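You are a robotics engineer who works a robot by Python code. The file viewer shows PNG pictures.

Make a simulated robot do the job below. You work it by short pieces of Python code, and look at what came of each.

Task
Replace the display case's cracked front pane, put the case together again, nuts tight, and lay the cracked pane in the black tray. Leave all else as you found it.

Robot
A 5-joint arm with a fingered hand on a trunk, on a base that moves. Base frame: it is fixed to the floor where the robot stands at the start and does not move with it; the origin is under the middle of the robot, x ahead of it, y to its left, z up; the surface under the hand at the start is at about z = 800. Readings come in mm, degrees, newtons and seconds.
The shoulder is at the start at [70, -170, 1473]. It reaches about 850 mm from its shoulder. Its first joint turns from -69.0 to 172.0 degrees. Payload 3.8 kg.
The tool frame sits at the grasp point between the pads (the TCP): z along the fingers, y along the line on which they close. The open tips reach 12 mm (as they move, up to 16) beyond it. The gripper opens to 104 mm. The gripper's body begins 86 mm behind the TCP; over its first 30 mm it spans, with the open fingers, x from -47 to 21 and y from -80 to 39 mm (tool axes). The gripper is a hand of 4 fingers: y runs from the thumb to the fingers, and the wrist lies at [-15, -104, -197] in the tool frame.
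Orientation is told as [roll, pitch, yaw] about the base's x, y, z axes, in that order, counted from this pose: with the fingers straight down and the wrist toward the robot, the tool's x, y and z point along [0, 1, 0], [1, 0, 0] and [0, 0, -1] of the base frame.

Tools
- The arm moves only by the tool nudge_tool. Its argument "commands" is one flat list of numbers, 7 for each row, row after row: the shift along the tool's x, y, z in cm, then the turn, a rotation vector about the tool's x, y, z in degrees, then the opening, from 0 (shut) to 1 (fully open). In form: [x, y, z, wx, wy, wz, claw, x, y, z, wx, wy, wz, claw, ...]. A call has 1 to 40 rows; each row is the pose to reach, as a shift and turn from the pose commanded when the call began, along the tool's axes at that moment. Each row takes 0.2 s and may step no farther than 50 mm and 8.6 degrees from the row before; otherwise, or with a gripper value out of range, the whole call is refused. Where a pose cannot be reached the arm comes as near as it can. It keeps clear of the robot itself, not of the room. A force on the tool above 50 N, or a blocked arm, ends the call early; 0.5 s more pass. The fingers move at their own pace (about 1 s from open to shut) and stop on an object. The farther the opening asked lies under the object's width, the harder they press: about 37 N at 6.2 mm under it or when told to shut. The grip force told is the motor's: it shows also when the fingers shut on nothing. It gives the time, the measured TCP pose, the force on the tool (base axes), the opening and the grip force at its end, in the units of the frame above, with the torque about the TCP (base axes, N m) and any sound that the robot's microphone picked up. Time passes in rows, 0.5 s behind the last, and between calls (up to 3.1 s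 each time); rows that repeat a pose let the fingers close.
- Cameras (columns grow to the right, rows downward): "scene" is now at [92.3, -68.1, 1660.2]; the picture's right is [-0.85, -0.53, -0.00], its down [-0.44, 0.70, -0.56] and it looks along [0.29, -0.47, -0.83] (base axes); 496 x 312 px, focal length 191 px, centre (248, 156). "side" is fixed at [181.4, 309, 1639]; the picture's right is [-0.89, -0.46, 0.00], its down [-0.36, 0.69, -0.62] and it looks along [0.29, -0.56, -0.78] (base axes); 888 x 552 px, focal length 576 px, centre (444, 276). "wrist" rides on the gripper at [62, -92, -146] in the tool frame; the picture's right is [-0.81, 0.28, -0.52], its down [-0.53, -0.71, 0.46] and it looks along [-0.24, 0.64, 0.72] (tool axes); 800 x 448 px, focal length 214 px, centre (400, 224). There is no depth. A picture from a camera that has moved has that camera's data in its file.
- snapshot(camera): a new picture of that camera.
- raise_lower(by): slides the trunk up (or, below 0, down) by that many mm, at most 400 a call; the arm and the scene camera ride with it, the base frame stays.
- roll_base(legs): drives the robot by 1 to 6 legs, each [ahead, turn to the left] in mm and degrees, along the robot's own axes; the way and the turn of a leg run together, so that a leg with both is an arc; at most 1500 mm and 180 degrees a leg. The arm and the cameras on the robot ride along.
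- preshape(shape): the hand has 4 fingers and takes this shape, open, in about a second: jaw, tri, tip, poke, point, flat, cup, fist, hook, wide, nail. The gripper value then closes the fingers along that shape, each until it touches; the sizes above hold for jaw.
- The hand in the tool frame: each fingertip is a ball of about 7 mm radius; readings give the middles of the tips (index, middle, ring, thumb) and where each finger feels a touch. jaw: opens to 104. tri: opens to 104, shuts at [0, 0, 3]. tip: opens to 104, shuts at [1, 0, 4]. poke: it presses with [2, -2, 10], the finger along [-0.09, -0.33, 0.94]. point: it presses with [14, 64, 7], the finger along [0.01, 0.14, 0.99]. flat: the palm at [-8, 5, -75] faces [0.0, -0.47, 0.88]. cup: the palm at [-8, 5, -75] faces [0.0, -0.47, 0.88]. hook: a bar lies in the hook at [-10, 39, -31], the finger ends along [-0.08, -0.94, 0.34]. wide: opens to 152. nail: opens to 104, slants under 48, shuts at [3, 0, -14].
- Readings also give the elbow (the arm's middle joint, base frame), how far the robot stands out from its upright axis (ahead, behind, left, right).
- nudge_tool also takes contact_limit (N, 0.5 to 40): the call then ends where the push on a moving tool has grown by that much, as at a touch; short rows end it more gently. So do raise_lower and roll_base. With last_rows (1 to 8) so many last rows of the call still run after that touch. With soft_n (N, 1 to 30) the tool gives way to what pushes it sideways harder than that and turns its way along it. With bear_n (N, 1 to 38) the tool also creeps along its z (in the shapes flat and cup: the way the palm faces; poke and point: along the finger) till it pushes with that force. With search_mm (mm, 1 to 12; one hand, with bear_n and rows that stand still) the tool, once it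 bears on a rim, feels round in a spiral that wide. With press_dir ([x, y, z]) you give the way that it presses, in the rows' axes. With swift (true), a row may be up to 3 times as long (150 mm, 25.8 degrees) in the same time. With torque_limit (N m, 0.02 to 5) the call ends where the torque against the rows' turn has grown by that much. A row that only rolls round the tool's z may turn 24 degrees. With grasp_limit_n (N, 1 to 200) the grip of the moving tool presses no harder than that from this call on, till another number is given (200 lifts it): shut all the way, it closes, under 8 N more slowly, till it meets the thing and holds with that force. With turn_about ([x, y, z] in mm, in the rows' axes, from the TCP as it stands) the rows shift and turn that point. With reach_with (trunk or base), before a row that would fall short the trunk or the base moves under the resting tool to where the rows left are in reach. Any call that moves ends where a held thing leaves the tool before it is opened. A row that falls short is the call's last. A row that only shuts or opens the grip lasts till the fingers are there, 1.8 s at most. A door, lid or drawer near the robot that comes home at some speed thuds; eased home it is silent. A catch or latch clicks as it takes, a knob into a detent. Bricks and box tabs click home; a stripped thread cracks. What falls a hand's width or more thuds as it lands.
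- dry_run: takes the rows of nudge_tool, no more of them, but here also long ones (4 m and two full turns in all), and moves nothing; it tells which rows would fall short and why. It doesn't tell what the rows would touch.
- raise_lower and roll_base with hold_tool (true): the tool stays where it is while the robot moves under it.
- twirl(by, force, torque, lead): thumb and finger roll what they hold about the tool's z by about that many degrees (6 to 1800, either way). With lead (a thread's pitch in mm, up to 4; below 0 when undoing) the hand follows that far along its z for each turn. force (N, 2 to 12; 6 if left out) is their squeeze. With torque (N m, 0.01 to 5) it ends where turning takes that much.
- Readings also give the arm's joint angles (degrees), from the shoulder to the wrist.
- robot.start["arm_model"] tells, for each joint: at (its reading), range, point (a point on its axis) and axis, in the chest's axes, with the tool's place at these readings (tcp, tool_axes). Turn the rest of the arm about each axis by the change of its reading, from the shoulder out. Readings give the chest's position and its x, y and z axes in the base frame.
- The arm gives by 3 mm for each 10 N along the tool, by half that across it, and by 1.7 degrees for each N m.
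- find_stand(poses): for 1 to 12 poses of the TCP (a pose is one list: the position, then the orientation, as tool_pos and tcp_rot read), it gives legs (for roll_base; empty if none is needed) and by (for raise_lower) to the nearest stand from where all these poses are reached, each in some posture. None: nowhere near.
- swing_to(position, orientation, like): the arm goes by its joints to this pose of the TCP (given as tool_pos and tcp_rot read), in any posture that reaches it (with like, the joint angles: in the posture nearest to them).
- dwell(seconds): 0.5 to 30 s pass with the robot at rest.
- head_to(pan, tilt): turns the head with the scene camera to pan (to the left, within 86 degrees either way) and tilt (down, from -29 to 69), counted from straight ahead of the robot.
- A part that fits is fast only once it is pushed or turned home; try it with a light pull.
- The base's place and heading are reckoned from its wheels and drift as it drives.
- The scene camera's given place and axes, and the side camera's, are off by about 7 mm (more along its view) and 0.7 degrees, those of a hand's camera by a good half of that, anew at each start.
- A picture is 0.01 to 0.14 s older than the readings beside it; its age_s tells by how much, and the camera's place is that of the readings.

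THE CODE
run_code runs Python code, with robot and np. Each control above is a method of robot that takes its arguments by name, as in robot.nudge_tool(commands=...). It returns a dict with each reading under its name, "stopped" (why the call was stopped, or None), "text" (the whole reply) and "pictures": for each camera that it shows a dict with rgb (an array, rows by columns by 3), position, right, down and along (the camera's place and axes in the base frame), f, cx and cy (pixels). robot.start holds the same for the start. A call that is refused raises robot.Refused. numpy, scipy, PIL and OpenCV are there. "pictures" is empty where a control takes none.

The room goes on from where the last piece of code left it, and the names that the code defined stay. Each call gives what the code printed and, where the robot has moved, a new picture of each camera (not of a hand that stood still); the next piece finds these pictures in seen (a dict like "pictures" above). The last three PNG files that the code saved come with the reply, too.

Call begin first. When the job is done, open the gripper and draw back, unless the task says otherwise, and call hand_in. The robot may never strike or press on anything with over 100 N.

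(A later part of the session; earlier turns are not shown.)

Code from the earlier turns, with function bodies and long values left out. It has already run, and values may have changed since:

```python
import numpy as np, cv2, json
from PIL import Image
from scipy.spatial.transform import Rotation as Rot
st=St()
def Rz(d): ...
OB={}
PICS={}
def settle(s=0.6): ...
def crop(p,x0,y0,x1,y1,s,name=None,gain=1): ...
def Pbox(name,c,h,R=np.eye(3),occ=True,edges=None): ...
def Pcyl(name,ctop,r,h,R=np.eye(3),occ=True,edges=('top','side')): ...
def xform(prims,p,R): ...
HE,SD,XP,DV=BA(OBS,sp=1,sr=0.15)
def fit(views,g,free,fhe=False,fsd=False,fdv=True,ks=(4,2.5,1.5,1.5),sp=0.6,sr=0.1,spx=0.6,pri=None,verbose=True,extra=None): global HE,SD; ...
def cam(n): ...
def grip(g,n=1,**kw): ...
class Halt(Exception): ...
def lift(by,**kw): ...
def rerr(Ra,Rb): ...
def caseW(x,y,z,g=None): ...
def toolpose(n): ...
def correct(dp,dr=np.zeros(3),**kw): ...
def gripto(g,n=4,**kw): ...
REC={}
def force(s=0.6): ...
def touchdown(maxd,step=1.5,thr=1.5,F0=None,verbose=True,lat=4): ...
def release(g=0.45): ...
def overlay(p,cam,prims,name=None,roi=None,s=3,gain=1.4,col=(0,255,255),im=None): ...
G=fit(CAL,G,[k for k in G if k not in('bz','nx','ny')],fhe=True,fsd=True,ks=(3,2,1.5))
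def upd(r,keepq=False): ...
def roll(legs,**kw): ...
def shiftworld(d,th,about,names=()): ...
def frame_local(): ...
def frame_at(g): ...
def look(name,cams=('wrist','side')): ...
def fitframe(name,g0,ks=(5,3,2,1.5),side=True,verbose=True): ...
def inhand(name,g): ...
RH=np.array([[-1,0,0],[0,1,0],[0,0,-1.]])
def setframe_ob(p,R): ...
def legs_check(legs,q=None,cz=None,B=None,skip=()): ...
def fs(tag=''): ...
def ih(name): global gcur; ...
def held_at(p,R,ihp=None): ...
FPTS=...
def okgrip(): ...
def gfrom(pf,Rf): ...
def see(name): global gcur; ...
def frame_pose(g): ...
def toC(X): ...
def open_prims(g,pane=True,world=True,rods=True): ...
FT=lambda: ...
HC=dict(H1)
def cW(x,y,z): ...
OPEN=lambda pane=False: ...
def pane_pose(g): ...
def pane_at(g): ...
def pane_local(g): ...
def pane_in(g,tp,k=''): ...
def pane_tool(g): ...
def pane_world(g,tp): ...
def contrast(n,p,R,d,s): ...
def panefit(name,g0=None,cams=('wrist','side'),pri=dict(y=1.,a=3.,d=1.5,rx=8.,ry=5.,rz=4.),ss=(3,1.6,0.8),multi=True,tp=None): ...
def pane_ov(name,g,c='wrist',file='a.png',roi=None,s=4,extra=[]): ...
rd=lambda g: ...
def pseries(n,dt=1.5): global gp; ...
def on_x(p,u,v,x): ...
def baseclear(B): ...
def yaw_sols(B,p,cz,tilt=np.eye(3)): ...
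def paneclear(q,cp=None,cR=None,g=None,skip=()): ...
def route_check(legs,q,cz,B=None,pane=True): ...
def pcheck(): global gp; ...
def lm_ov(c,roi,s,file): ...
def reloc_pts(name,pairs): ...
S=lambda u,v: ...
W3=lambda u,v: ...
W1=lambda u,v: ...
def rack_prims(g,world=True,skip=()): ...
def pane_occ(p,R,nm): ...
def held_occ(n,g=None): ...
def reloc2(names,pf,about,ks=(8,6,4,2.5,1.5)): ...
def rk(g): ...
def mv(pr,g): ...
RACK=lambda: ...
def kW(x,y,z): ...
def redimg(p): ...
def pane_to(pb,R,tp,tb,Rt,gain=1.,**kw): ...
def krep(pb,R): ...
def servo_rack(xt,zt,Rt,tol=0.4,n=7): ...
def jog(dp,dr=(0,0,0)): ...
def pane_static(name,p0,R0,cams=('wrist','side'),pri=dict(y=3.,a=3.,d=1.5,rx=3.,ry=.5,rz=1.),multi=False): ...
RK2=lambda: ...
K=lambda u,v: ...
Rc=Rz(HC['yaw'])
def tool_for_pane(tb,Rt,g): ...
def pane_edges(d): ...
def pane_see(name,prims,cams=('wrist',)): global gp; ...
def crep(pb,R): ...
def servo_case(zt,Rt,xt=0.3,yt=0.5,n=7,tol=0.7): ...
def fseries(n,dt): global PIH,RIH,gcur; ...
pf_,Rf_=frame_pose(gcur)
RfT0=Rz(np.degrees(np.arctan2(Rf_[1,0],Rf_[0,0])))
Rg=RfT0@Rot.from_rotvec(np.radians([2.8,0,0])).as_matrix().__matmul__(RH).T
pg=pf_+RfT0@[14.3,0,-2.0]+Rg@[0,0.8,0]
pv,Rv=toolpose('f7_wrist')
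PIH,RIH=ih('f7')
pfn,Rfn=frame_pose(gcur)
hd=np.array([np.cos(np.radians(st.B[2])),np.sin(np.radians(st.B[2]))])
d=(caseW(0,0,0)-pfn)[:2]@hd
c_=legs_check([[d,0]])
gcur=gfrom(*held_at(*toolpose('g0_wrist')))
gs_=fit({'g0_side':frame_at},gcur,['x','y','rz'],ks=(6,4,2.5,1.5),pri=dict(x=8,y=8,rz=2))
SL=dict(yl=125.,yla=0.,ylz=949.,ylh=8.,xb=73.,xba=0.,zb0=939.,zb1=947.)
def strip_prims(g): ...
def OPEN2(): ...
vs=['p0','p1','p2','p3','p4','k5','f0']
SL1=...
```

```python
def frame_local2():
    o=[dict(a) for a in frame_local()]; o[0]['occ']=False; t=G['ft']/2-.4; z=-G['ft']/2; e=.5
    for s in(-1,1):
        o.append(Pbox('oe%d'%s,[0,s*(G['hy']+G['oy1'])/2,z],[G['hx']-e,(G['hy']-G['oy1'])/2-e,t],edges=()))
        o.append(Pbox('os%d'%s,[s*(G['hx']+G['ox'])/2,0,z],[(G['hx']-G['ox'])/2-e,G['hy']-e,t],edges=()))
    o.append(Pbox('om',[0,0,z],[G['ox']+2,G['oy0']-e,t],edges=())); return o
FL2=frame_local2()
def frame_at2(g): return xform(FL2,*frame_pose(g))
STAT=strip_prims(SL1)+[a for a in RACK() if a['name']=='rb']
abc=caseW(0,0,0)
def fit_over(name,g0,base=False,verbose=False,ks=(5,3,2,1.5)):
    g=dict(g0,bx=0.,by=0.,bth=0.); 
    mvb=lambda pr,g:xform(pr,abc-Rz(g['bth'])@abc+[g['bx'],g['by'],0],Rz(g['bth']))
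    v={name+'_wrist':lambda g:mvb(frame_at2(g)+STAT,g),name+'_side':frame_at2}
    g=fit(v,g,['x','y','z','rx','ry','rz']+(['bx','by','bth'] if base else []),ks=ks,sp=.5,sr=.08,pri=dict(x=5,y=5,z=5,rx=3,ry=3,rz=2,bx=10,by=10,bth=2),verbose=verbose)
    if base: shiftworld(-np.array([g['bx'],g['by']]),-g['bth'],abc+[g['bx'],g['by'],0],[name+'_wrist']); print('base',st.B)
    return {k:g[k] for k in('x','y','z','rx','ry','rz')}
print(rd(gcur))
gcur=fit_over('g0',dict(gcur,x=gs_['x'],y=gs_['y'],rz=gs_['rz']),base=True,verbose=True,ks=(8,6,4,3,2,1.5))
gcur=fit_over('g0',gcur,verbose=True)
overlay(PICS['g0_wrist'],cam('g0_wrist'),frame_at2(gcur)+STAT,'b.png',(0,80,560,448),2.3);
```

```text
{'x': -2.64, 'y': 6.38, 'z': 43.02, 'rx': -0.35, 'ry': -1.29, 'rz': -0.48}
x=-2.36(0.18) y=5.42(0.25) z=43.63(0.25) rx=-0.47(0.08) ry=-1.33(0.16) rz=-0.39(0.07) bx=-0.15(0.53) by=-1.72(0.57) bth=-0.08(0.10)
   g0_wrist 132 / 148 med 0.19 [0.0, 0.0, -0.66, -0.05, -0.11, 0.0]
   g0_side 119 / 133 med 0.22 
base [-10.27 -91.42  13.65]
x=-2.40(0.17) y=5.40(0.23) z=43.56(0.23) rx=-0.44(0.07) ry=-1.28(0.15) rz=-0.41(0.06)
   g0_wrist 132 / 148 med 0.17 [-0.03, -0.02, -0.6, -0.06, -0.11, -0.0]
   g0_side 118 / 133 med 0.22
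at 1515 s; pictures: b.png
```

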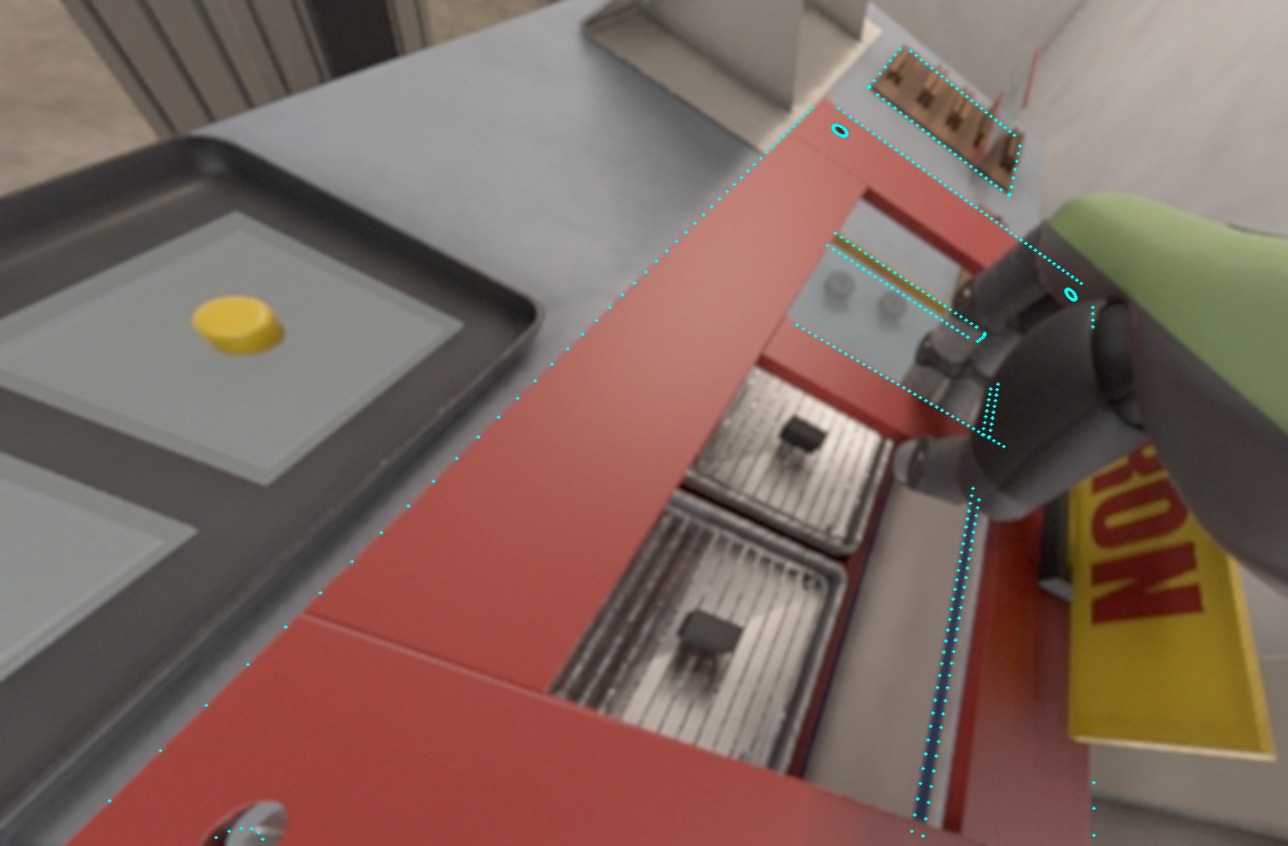

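```python
def frame_view(campos,g0):
    p,R=frame_pose(g0); o_=R.T@(campos-p); o=list(FL2); o=[a for a in o if not a['name'].startswith('open')]
    ox,y0,y1,ft=G['ox'],G['oy0'],G['oy1'],G['ft']
    for s in(-1,1):
        ya,yb=sorted((s*y0,s*y1)); yc=(ya+yb)/2; hy=(yb-ya)/2
        for nm,y,sg in(('a',ya,1),('b',yb,-1)):
            z=-ft if (o_[1]-y)*sg>0 else 0
            o.append(Pbox(f'e{s}{nm}',[0,y,z],[ox,.001,.001],edges=('LT',),occ=False))
        for nm,x,sg in(('c',-ox,1),('d',ox,-1)):
            z=-ft if (o_[0]-x)*sg>0 else 0
            o.append(Pbox(f'e{s}{nm}',[x,yc,z],[.001,hy,.001],edges=('FT',),occ=False))
    return o
def fit_over(name,g0,base=False,verbose=False,ks=(5,3,2,1.5),stat=None):
    g=dict(g0,bx=0.,by=0.,bth=0.); stat=STAT if stat is None else stat
    mvb=lambda pr,g:xform(pr,abc-Rz(g['bth'])@abc+[g['bx'],g['by'],0],Rz(g['bth']))
    fw=frame_view(cam(name+'_wrist')['position'],g0); fs_=frame_view(cam(name+'_side')['position'],g0)
    v={name+'_wrist':lambda g:mvb(xform(fw,*frame_pose(g))+stat,g),name+'_side':lambda g:xform(fs_,*frame_pose(g))}
    g=fit(v,g,['x','y','z','rx','ry','rz']+(['bx','by','bth'] if base else []),ks=ks,sp=.5,sr=.08,pri=dict(x=5,y=5,z=5,rx=3,ry=3,rz=2,bx=10,by=10,bth=2),verbose=verbose)
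    if base: shiftworld(-np.array([g['bx'],g['by']]),-g['bth'],abc+[g['bx'],g['by'],0],[name+'_wrist']); print('base',st.B)
    st.fv=(fw,fs_)
    return {k:g[k] for k in('x','y','z','rx','ry','rz')}
DV.pop('g0_wrist',None)
gcur=gfrom(*held_at(*toolpose('g0_wrist'))); print(rd(gcur))
gcur=fit_over('g0',gcur,base=True,verbose=True,ks=(6,4,3,2,1.5))
gcur=fit_over('g0',gcur,verbose=True,ks=(2,1.5))
overlay(PICS['g0_wrist'],cam('g0_wrist'),xform(st.fv[0],*frame_pose(gcur))+STAT,'b.png',(0,80,560,448),2.3);
overlay(PICS['g0_side'],cam('g0_side'),xform(st.fv[1],*frame_pose(gcur)),'a.png',(400,60,600,220),5.5);
```

```text
{'x': -2.5, 'y': 8.09, 'z': 43.02, 'rx': -0.35, 'ry': -1.29, 'rz': -0.4}
x=-2.71(0.17) y=5.42(0.23) z=43.61(0.20) rx=-0.45(0.06) ry=-1.21(0.11) rz=-0.50(0.06) bx=0.40(0.53) by=1.50(0.55) bth=0.05(0.10)
   g0_wrist 238 / 250 med 0.24 [-0.0, -0.0, 0.15, -0.04, -0.06, -0.0]
   g0_side 131 / 148 med 0.20 
base [-10.3  -92.46  13.6 ]
x=-2.71(0.16) y=5.42(0.21) z=43.61(0.19) rx=-0.45(0.05) ry=-1.21(0.11) rz=-0.50(0.05)
   g0_wrist 238 / 250 med 0.24 [-0.0, -0.01, 0.15, -0.04, -0.06, -0.0]
   g0_side 131 / 148 med 0.20
at 1515 s; pictures: b.png, a.png
```

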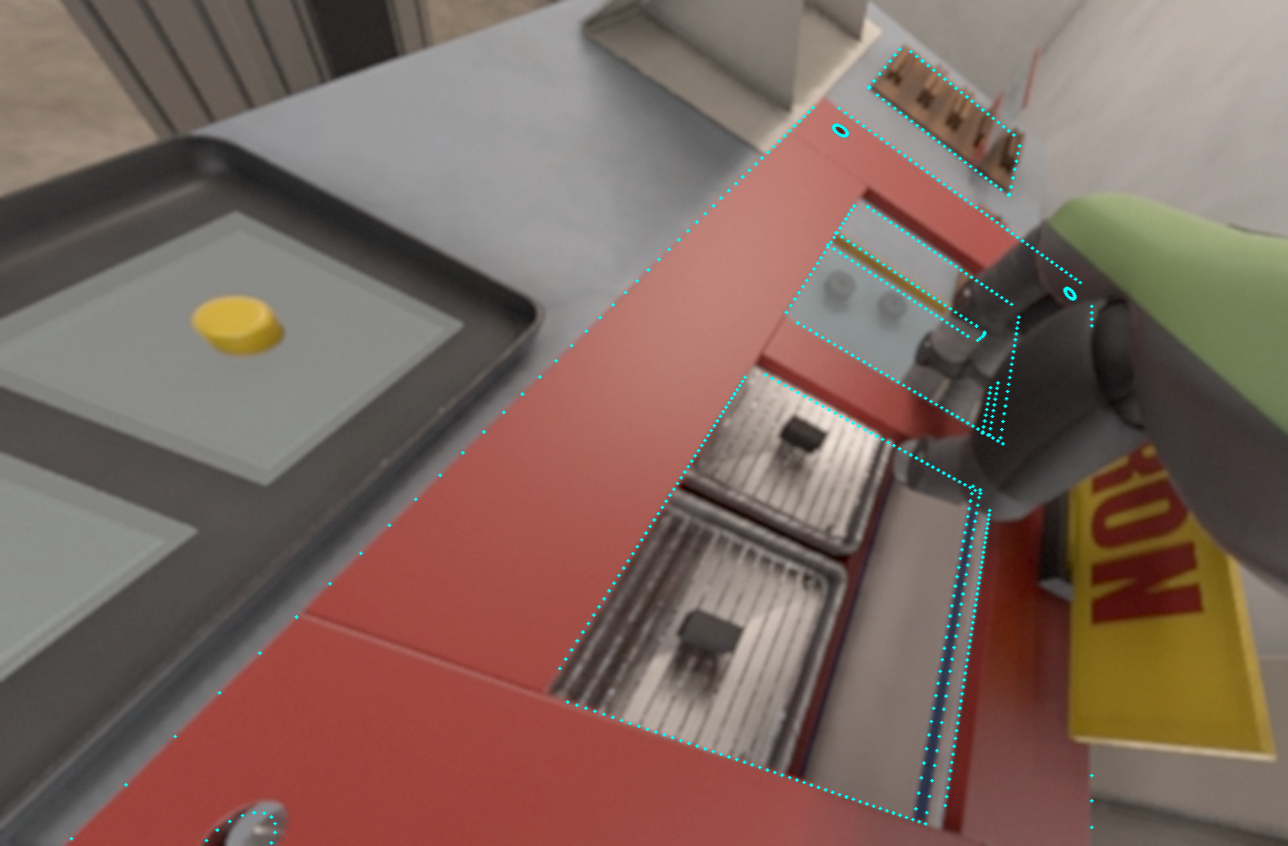

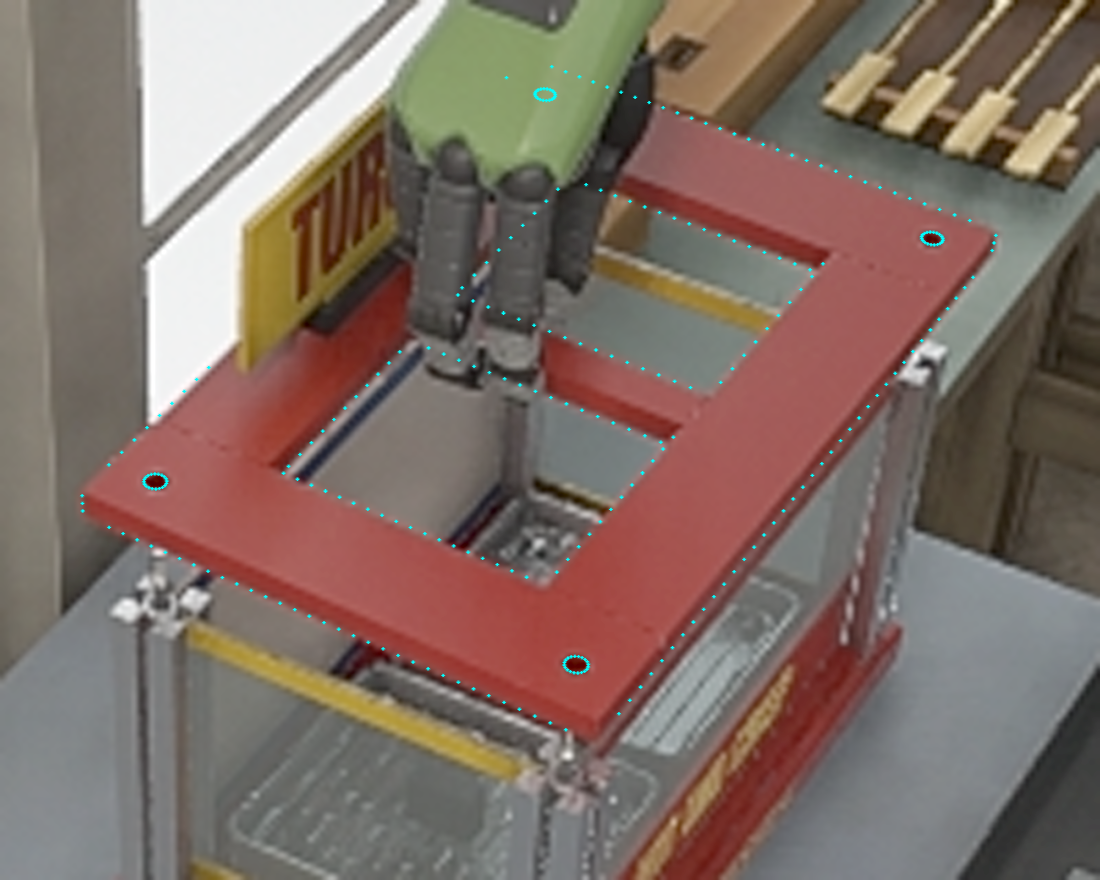

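```python
HOL={'FL':(-75,125),'BL':(75,125),'FR':(-75,-125),'BR':(75,-125)}
Rcs=Rz(G['yaw'])
def fsee(name='g1'):
    global gcur,PIH,RIH
    look(name); g0=gfrom(*held_at(*toolpose(name+'_wrist')))
    gcur=fit_over(name,g0,ks=(7,5,3,2,1.5)); PIH,RIH=inhand(name,gcur); p,R=frame_pose(gcur)
    e={k:Rcs.T@(p+R@[x,y,-G['ft']]-caseW(x,y,973)) for k,(x,y) in HOL.items()}
    print('t',st.r['time_s'],rd(gcur),'|',' '.join(f'{k}({v[0]:.1f},{v[1]:.1f},{v[2]:.1f})' for k,v in e.items()),'med %.2f %.2f'%tuple(np.median(np.abs(st.E[name+s])) for s in('_wrist','_side')),'ih',PIH,np.degrees(Rot.from_matrix(RIH@RH.T).as_rotvec()))
    return e
def frame_to(gt,gain=1.,name='g1'):
    p,R=frame_pose(gcur); pt,Rt=frame_pose(gt); tp=toolpose(name+'_wrist')
    dR=Rot.from_matrix(Rt@R.T).as_rotvec()*gain; D=Rot.from_rotvec(dR).as_matrix()
    correct(p+(pt-p)*gain+D@(tp[0]-p)-tp[0],np.degrees(dR)); settle()
G0=dict(x=0.,y=0.,z=0.,rx=0.,ry=0.,rz=0.)
e=fsee(); frame_to(dict(G0,z=33)); e=fsee()
for i in range(4):
    if max(np.hypot(v[0],v[1]) for v in e.values())<0.7 and gcur['z']<29: break
    frame_to(dict(G0,z=27),.85); e=fsee()
overlay(PICS['g1_wrist'],cam('g1_wrist'),xform(st.fv[0],*frame_pose(gcur))+[Pcyl('rod',caseW(-75,-125,973),2.2,1,edges=('top',),occ=False)],'b.png',(60,388,180,448),9);
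overlay(PICS['g1_side'],cam('g1_side'),xform(st.fv[1],*frame_pose(gcur)),'a.png',(400,60,600,220),5.5);
```

```text
t 1515.4 {'x': -2.71, 'y': 5.44, 'z': 43.63, 'rx': -0.45, 'ry': -1.21, 'rz': -0.5} | FL(-1.8,5.8,20.2) BL(-1.8,4.5,23.4) FR(-4.0,5.8,21.7) BR(-4.0,4.5,25.0) med 0.24 0.19 ih [14.02 -1.4  -1.9 ] [ 2.86 -1.45 -0.95]
t 1517.9 {'x': -0.42, 'y': -0.0, 'z': 32.81, 'rx': 0.07, 'ry': -0.09, 'rz': -0.0} | FL(-0.4,-0.0,11.8) BL(-0.4,-0.0,12.0) FR(-0.4,-0.0,11.5) BR(-0.4,-0.0,11.7) med 0.31 0.22 ih [14.02 -1.41 -1.51] [ 2.79 -1.23 -0.91]
t 1520.0 {'x': 0.42, 'y': 0.35, 'z': 28.46, 'rx': 0.04, 'ry': -0.28, 'rz': 0.05} | FL(0.3,0.3,7.2) BL(0.3,0.5,7.9) FR(0.5,0.3,6.9) BR(0.5,0.5,7.6) med 0.30 0.21 ih [14.08 -1.29 -1.63] [ 2.77 -1.47 -0.9 ]
t 1521.5 {'x': -0.16, 'y': -0.65, 'z': 27.24, 'rx': -0.13, 'ry': 0.73, 'rz': -0.07} | FL(-0.1,-0.6,6.7) BL(-0.1,-0.8,4.8) FR(-0.4,-0.6,7.5) BR(-0.4,-0.8,5.7) med 0.37 0.27 ih [14.14 -1.34 -0.76] [ 2.55 -1.16 -0.83]
t 1523.5 {'x': -0.52, 'y': -0.33, 'z': 26.32, 'rx': 0.23, 'ry': 0.08, 'rz': -0.06} | FL(-0.4,-0.3,5.9) BL(-0.4,-0.4,5.6) FR(-0.6,-0.3,4.9) BR(-0.6,-0.4,4.6) med 0.32 0.23 ih [14.12 -1.43 -0.92] [ 2.62 -1.16 -0.83]
t 1525.3 {'x': -0.06, 'y': -0.62, 'z': 26.72, 'rx': 0.39, 'ry': 0.39, 'rz': -0.06} | FL(0.0,-0.5,7.0) BL(0.0,-0.6,5.9) FR(-0.2,-0.5,5.4) BR(-0.2,-0.6,4.3) med 0.30 0.30 ih [14.16 -1.55 -0.23] [ 2.5  -0.87 -0.81]
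at 1525 s; pictures: scene, wrist, side, b.png, a.png
```

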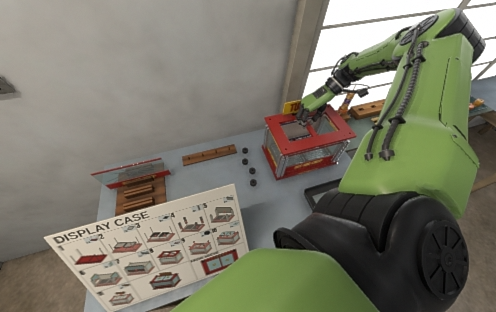

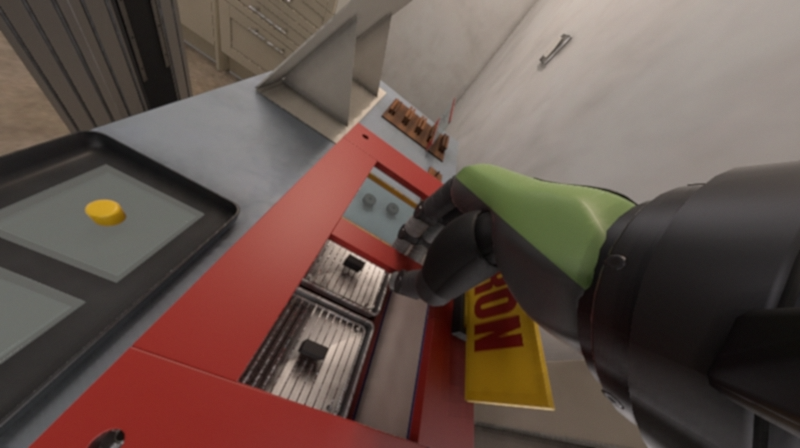

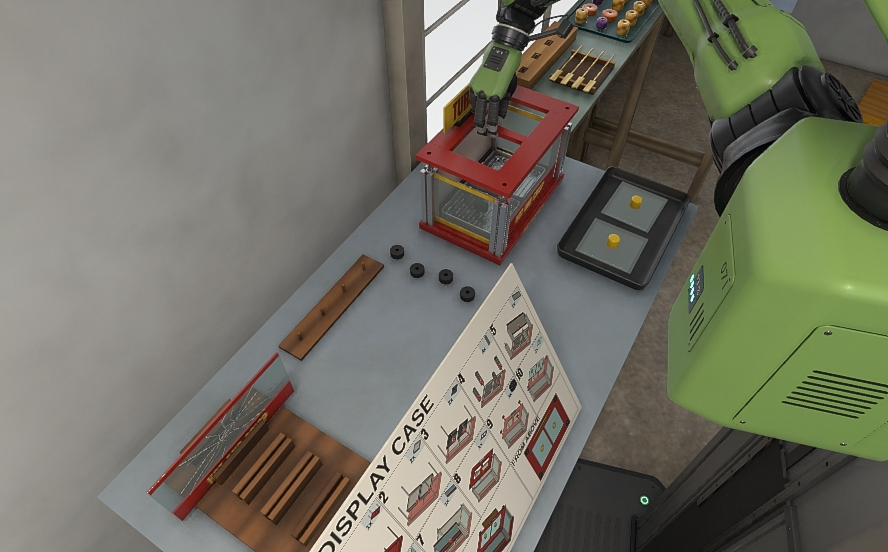

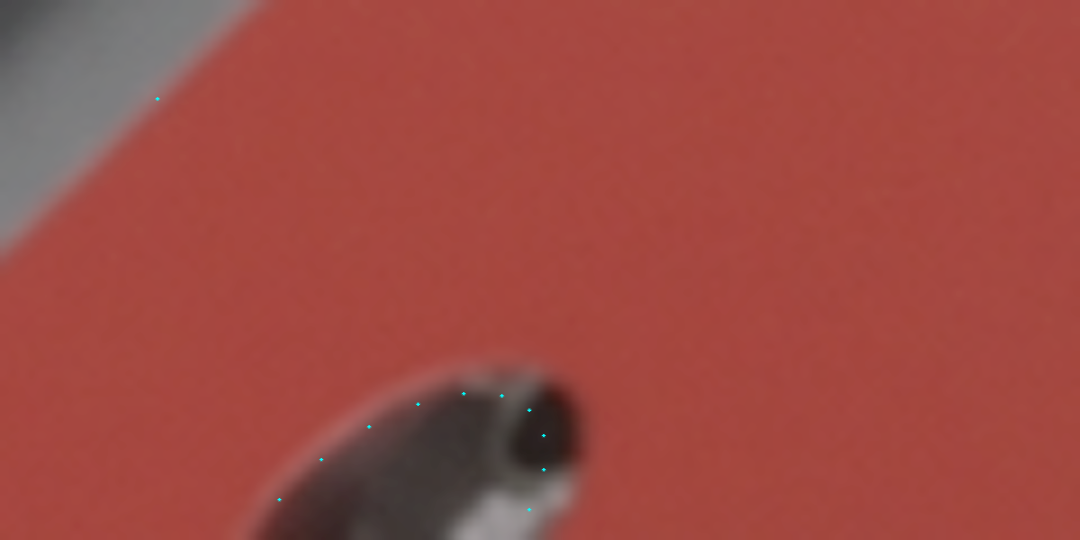

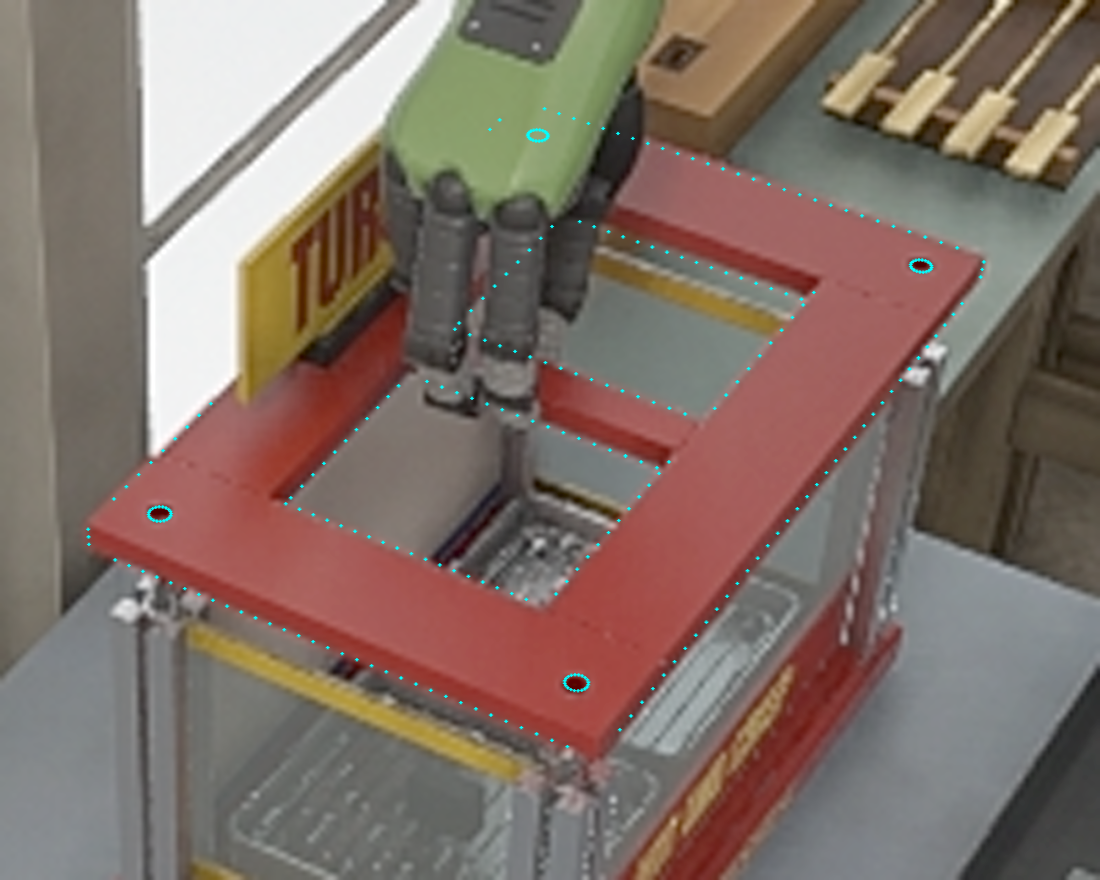

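```python
STAT=[a for a in RACK() if a['name']=='rb']
PIH=np.array([14.02,-1.4,-1.9]); RIH=Rot.from_rotvec(np.radians([2.86,-1.45,-0.95])).as_matrix()@RH
e=fsee()
g_s=fit({'g1_side':lambda g:xform(st.fv[1],*frame_pose(g))},gcur,['x','y','rz'],ks=(2,1.5),pri=dict(x=3,y=3,rz=1))
# reference: the seated frame before it was removed, same model and camera
for n in [k for k in PICS if k.endswith('_side')]: 
    if n.startswith('f') or n.startswith('dr'): print(n,end=' ')
```

```text
t 1525.3 {'x': -0.09, 'y': -0.3, 'z': 27.01, 'rx': 0.4, 'ry': 0.35, 'rz': -0.04} | FL(-0.0,-0.2,7.3) BL(-0.0,-0.3,6.3) FR(-0.2,-0.2,5.6) BR(-0.2,-0.3,4.6) med 0.31 0.27 ih [14.2  -1.55 -0.21] [ 2.49 -0.89 -0.82]
x=-0.20(0.19) y=-0.32(0.20) rz=-0.10(0.10)
   g1_side 146 / 147 med 0.29 
fg_side fg1_side fg2_side fg3_side fl0_side fl1_side fl2_side fl3_side fl4_side fl5_side fl6_side fl7_side fm0_side fm1_side fm2_side fm3_side fm4_side fm5_side fm6_side fm7_side dr_side f0_side f1_side f2_side f3_side f4_side f5_side f6_side f7_side
at 1525 s; pictures: none, as the robot has not moved
```

```python
F0=force(); e=fsee(); print(F0)
if max(np.hypot(v[0],v[1]) for v in e.values())<1.0:
    for i,s in enumerate((4,2,2,2,3)):
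        lift(-s); F=force()-F0; print(F,end=' '); e=fsee()
        if F[2]>2.0 or np.hypot(F[0],F[1])>3: break
a=crop(PICS['g0_wrist'],60,110,500,448,1.4,None,1.2); b=crop(PICS['g1_wrist'],60,110,500,448,1.4,None,1.2); Image.fromarray(np.hstack([a,b])).save('b.png')
crop(PICS['g1_side'],400,60,600,220,5.5,'a.png',1.2);
```

```text
t 1525.9 {'x': -0.04, 'y': -0.3, 'z': 27.06, 'rx': 0.39, 'ry': 0.34, 'rz': -0.05} | FL(0.0,-0.2,7.3) BL(0.0,-0.3,6.3) FR(-0.2,-0.2,5.7) BR(-0.2,-0.3,4.7) med 0.33 0.28 ih [14.22 -1.52 -0.18] [ 2.5  -0.9  -0.81]
[-0.12  0.23 -2.43]
[ 0.11 -0.36 -0.2 ] t 1527.1 {'x': -0.39, 'y': 0.53, 'z': 24.27, 'rx': 0.09, 'ry': -0.17, 'rz': 0.03} | FL(-0.5,0.5,3.2) BL(-0.5,0.5,3.7) FR(-0.3,0.5,2.8) BR(-0.3,0.5,3.2) med 0.30 0.17 ih [13.99 -1.36 -1.87] [ 2.83 -1.48 -0.92]
[-0.28 -0.07  0.21] t 1528.2 {'x': -0.84, 'y': 0.02, 'z': 22.22, 'rx': -0.02, 'ry': 0.0, 'rz': -0.34} | FL(-0.1,0.4,1.1) BL(-0.1,-0.5,1.1) FR(-1.6,0.4,1.2) BR(-1.6,-0.5,1.2) med 0.29 0.18 ih [14.39 -1.32 -1.91] [ 2.8  -1.22 -0.61]
[ 0.25 -0.16  0.15] t 1529.4 {'x': -0.4, 'y': 0.9, 'z': 20.4, 'rx': 0.18, 'ry': -0.01, 'rz': -0.4} | FL(0.4,1.4,-0.3) BL(0.4,0.4,-0.3) FR(-1.3,1.4,-1.1) BR(-1.3,0.4,-1.1) med 0.27 0.19 ih [14.4  -1.29 -1.83] [ 2.73 -1.26 -0.48]
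[ 0.22  0.24 -0.03] t 1530.7 {'x': -0.59, 'y': 0.15, 'z': 17.9, 'rx': 0.34, 'ry': 0.09, 'rz': -0.17} | FL(-0.2,0.4,-2.3) BL(-0.2,-0.1,-2.6) FR(-1.0,0.4,-3.7) BR(-1.0,-0.1,-4.0) med 0.28 0.20 ih [14.29 -1.38 -1.81] [ 2.6  -1.17 -0.74]
[ 0.35 -0.14 -0.48] t 1532.0 {'x': -0.28, 'y': 0.89, 'z': 14.41, 'rx': 0.76, 'ry': 0.29, 'rz': 0.38} | FL(-1.2,0.5,-4.6) BL(-1.2,1.5,-5.5) FR(0.4,0.5,-7.8) BR(0.4,1.5,-8.7) med 0.31 0.31 ih [13.87 -1.54 -1.77] [ 2.3  -1.02 -1.31]
at 1532 s; pictures: scene, wrist, side, b.png, a.png
```

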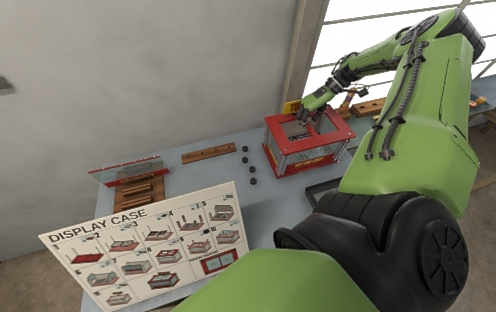

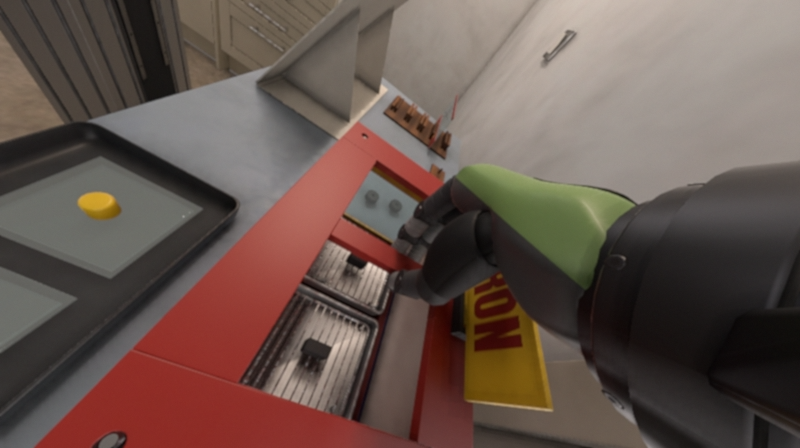

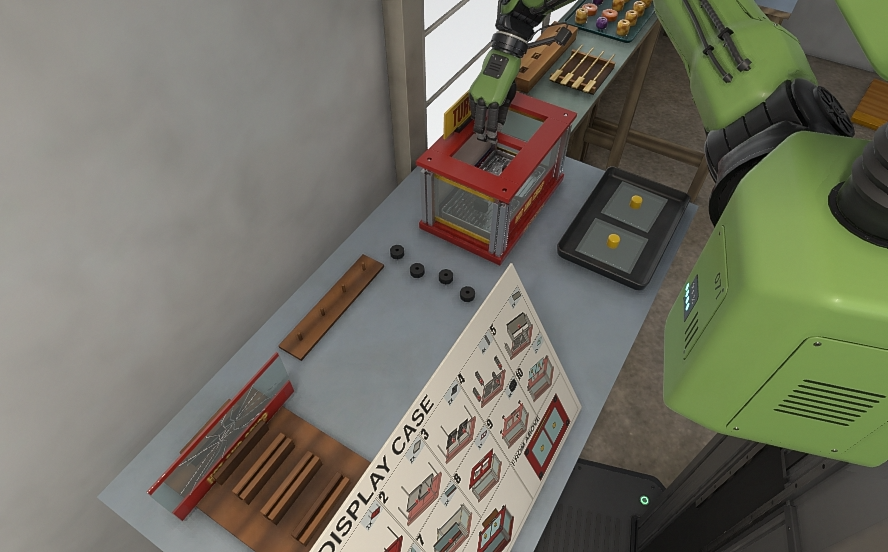

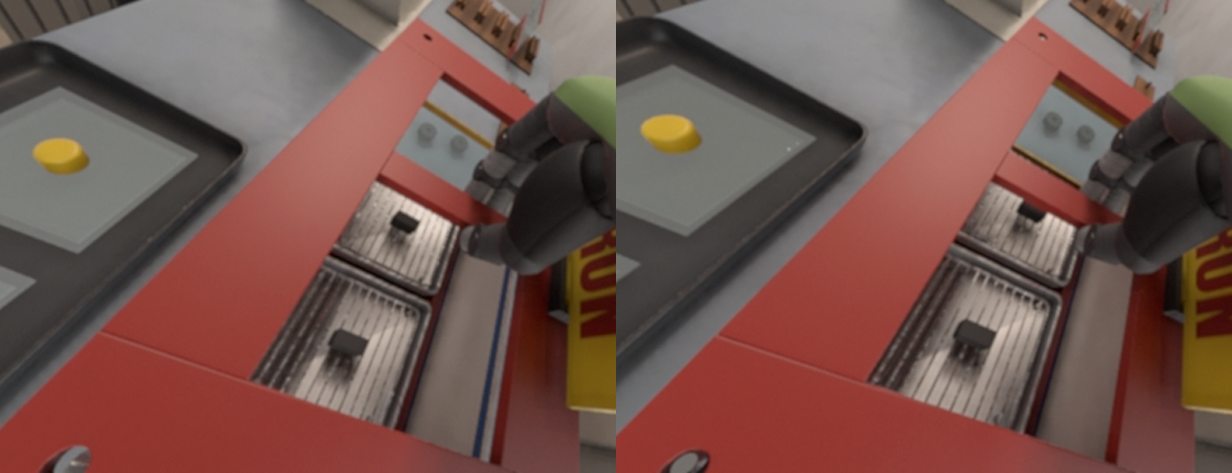

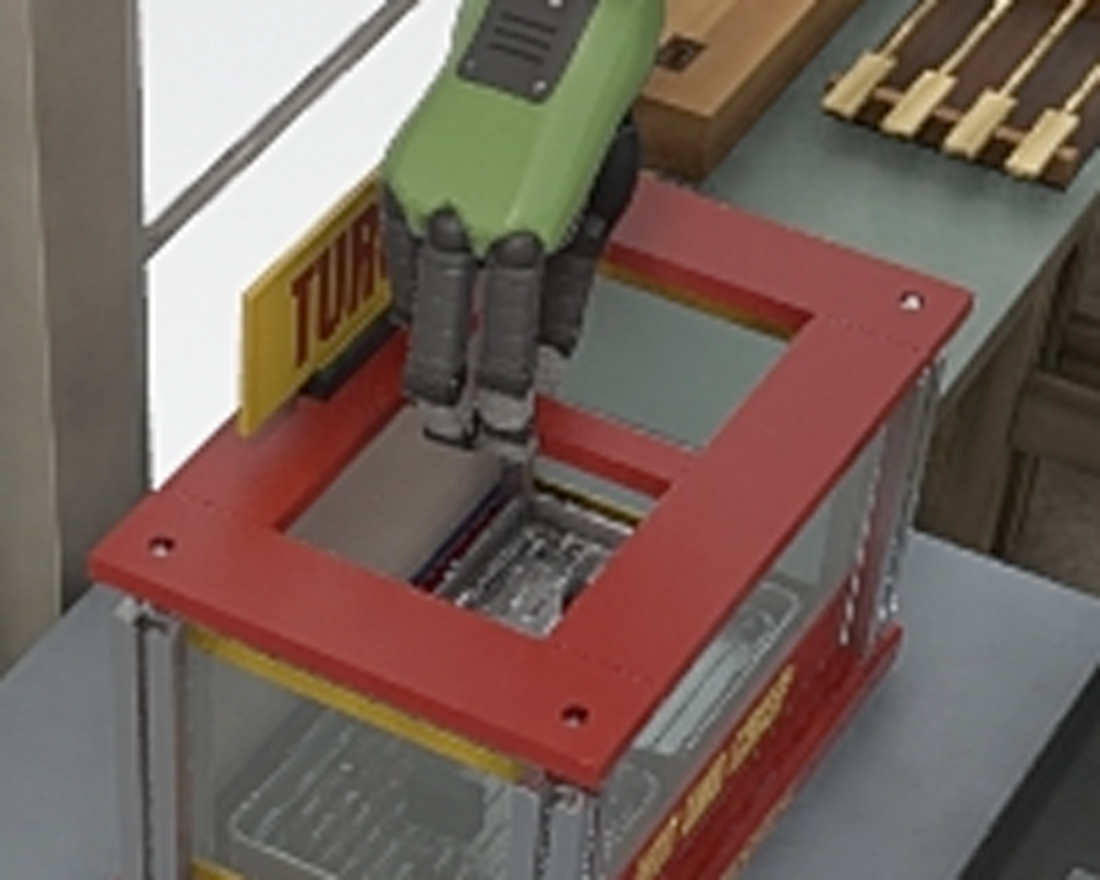

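```python
lift(-8,contact_limit=3); print(force()-F0)
d_,F_=touchdown(10,1.5,3.2,F0); e=fsee(); fs()
crop(PICS['g1_side'],400,60,600,220,5.5,'a.png',1.2);
```

```text
[ 0.17 -0.09 -0.37]
touchdown [(1.5, np.float64(965.2), [0.2, -0.4, 0.3]), (3.0, np.float64(963.8), [0.4, -0.0, -0.8]), (4.5, np.float64(961.7), [-0.1, 0.2, -0.3]), (6.0, np.float64(960.5), [-0.4, 0.1, 0.1]), (7.5, np.float64(960.2), [0.1, 0.6, 1.9]), (9.0, np.float64(959.9), [-0.2, 0.5, 5.0])]
t 1540.8 {'x': -0.36, 'y': 0.58, 'z': 0.77, 'rx': -0.04, 'ry': 0.53, 'rz': -0.31} | FL(0.2,0.9,-19.8) BL(0.2,0.1,-21.1) FR(-1.2,0.9,-19.4) BR(-1.2,0.1,-20.8) med 0.25 0.34 ih [13.88 -0.99 -2.29] [ 2.92 -0.68 -0.63]
 t 1540.8 z 959.9 F [-0.29, 0.71, 2.55] M [0.0, -0.01, -0.02] w 12.0 gf 11.2 tips [[9.1, 12.9, 3.8], [-9.4, 13.2, 4.1], [-24.8, -4.3, -65.9], [-1.0, -15.9, 3.2]] ['touch: [[8.9, 7.6, 3.6], [-8.9, 7.9, 4.6], -, [-0.3, -10.5, 3.8]]']
at 1541 s; pictures: scene, wrist, side, a.png
```

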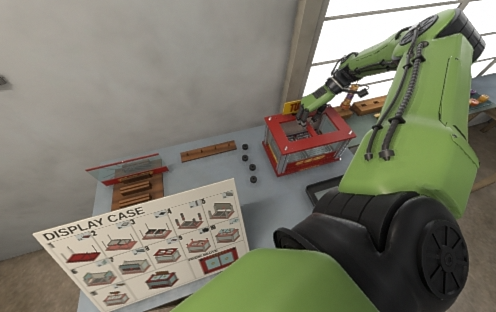

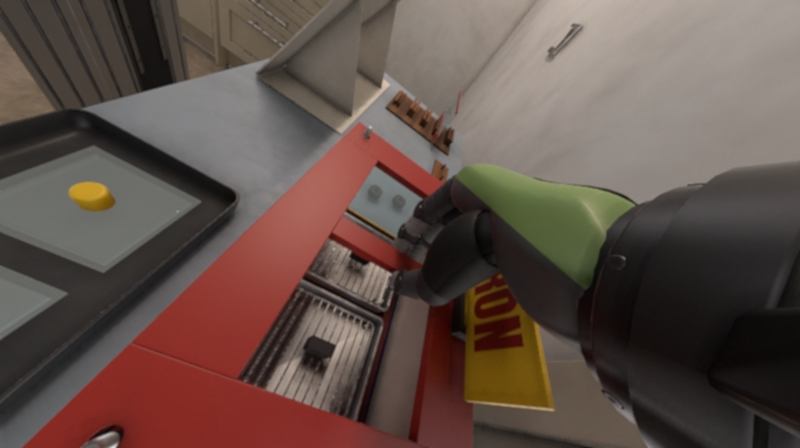

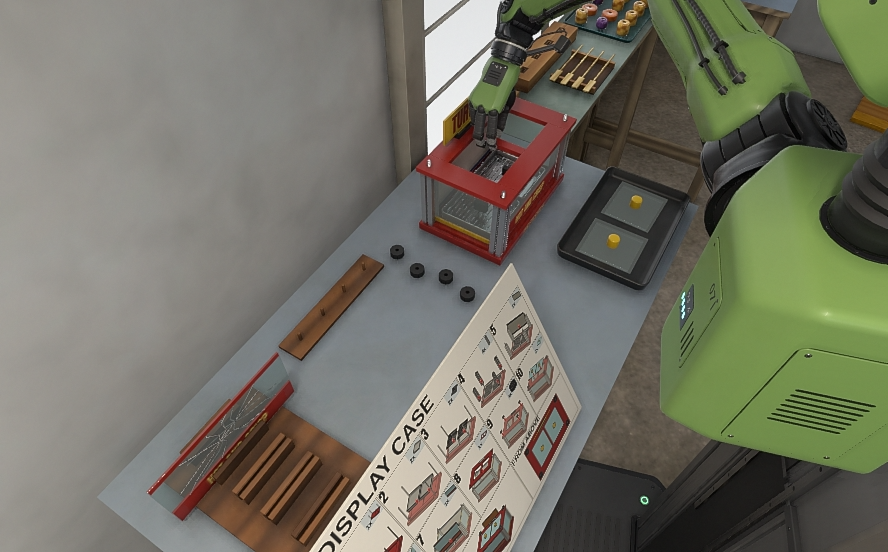

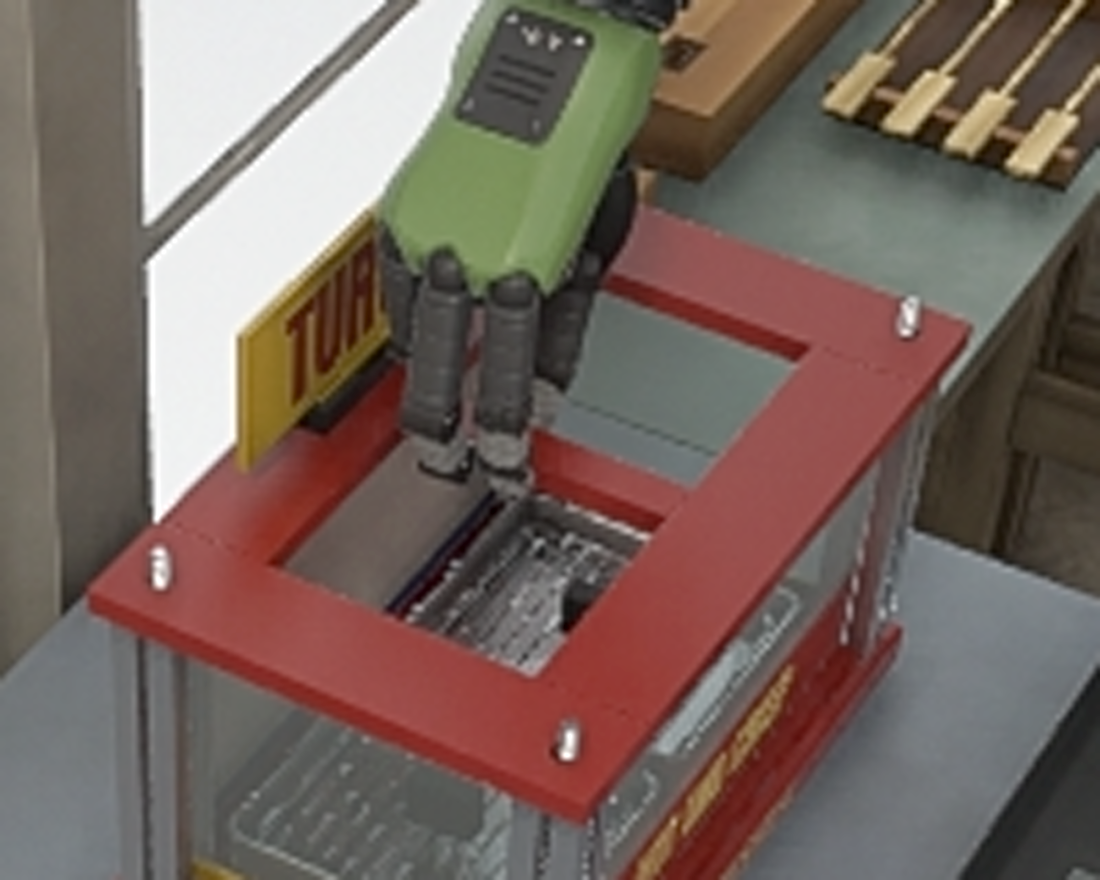

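```python
lift(0.8); release(0.36); fs()
lift(30,contact_limit=3); lift(70); settle(); look('h0')
gseat=fit_over('h0',G0,verbose=True,ks=(3,2,1.5))
setframe_ob(caseW(0,0,G['zt']),Rz(G['yaw']))
print([k for k in PICS if k.endswith('_side')][:12])
print({k:v for k,v in REC.items() if k.startswith('nut')})
```

```text
t 1549.7 z 960.7 F [-0.46, -0.09, -0.24] M [0.01, -0.04, 0.03] w 33.3 gf 0.1 tips [[9.3, 25.1, 3.9], [-9.4, 24.5, 5.0], [-25.6, -6.4, -56.1], [-0.2, -26.2, 2.9]] []
x=-0.27(0.22) y=0.56(0.33) z=1.01(0.29) rx=-0.07(0.08) ry=0.16(0.16) rz=-0.21(0.07)
   h0_wrist 201 / 215 med 0.32 [0.15, -0.33, 0.66, -0.03, -0.03, -0.04]
   h0_side 147 / 164 med 0.26 
['s0_side', 'v0_side', 'v3_side', 'v1_side', 'v2_side', 'v4_side', 'v5_side', 'v6_side', 'v7_side', 'v8_side', 'v9_side', 'jaw0.45_side']
{'nutFL': {'q': array([ 18.8 ,  12.81,  82.73, -66.74,  20.39]), 'cz': 1287.6, 'pose': (array([ 589.9 , -283.08,  813.88]), array([[ 0.35,  0.94,  0.  ],
       [ 0.94, -0.35,  0.  ],
       [ 0.  ,  0.  , -1.  ]]))}, 'nutBL': {'q': array([  9.14,  12.51,  96.38, -70.59,  20.84]), 'cz': 1286.4999999999998, 'pose': (array([ 535.53, -262.59,  813.07]), array([[ 0.32,  0.95,  0.  ],
       [ 0.95, -0.32,  0.  ],
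       [ 0.  ,  0.  , -1.  ]]))}, 'nutFR': {'q': array([ -0.11,  15.85, 106.99, -73.  ,  26.88]), 'cz': 1283.1999999999998, 'pose': (array([ 481.84, -273.23,  813.21]), array([[ 0.38,  0.93,  0.  ],
       [ 0.93, -0.38, -0.  ],
       [-0.  ,  0.  , -1.  ]]))}, 'nutBR': {'q': array([ -9.59,  15.93, 116.74, -72.74,  26.61]), 'cz': 1286.6999999999998, 'pose': (array([ 426.43, -255.79,  814.34]), array([[ 0.33,  0.95,  0.01],
       [ 0.95, -0.33, -0.  ],
       [ 0.  ,  0.01, -1.  ]]))}}
at 1554 s; pictures: scene, wrist, side
```

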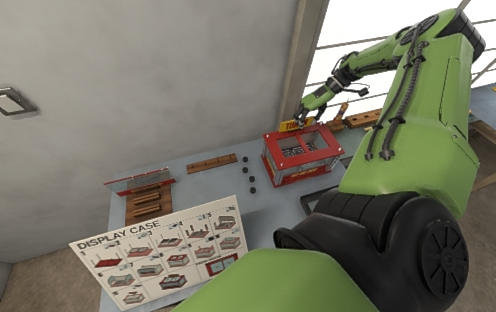

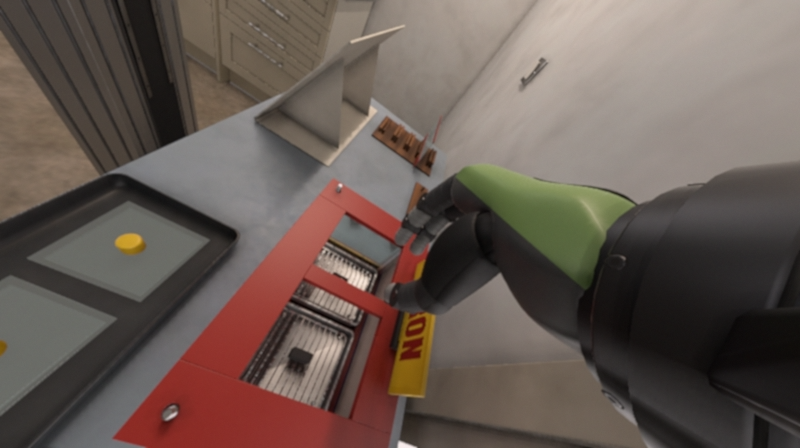

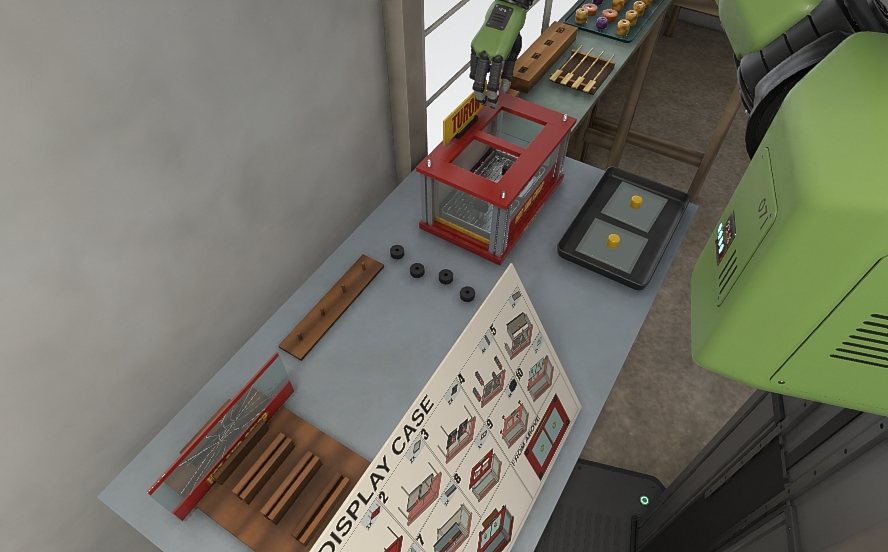

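```python
for n in ('s0','fg','h0'):
    g=fit({n+'_side':lambda g:xform(frame_view(cam(n+'_side')['position'],G0),*frame_pose(g))},G0,['x','y','rz'],ks=(2,1.5),pri=dict(x=3,y=3,rz=1),verbose=False); print(n,rd(g))
roi=(405,85,590,270)
a=crop(PICS['s0_side'],*roi,3.4,None,1.1); b=crop(PICS['h0_side'],*roi,3.4,None,1.1); c_=crop(PICS['fg_side'],*roi,3.4,None,1.1)
d=np.clip(np.abs(a.astype(int)-b.astype(int))*3,0,255).astype(np.uint8)
Image.fromarray(np.vstack([np.hstack([a,b]),np.hstack([c_,d])])).save('a.png')
```

```text
s0 {'x': -0.21, 'y': 0.08, 'z': 0.0, 'rx': 0.0, 'ry': 0.0, 'rz': 0.01}
fg {'x': 2.36, 'y': -0.39, 'z': 0.0, 'rx': 0.0, 'ry': 0.0, 'rz': 0.6}
h0 {'x': 0.12, 'y': -0.57, 'z': 0.0, 'rx': 0.0, 'ry': 0.0, 'rz': -0.16}
at 1554 s; pictures: a.png
```

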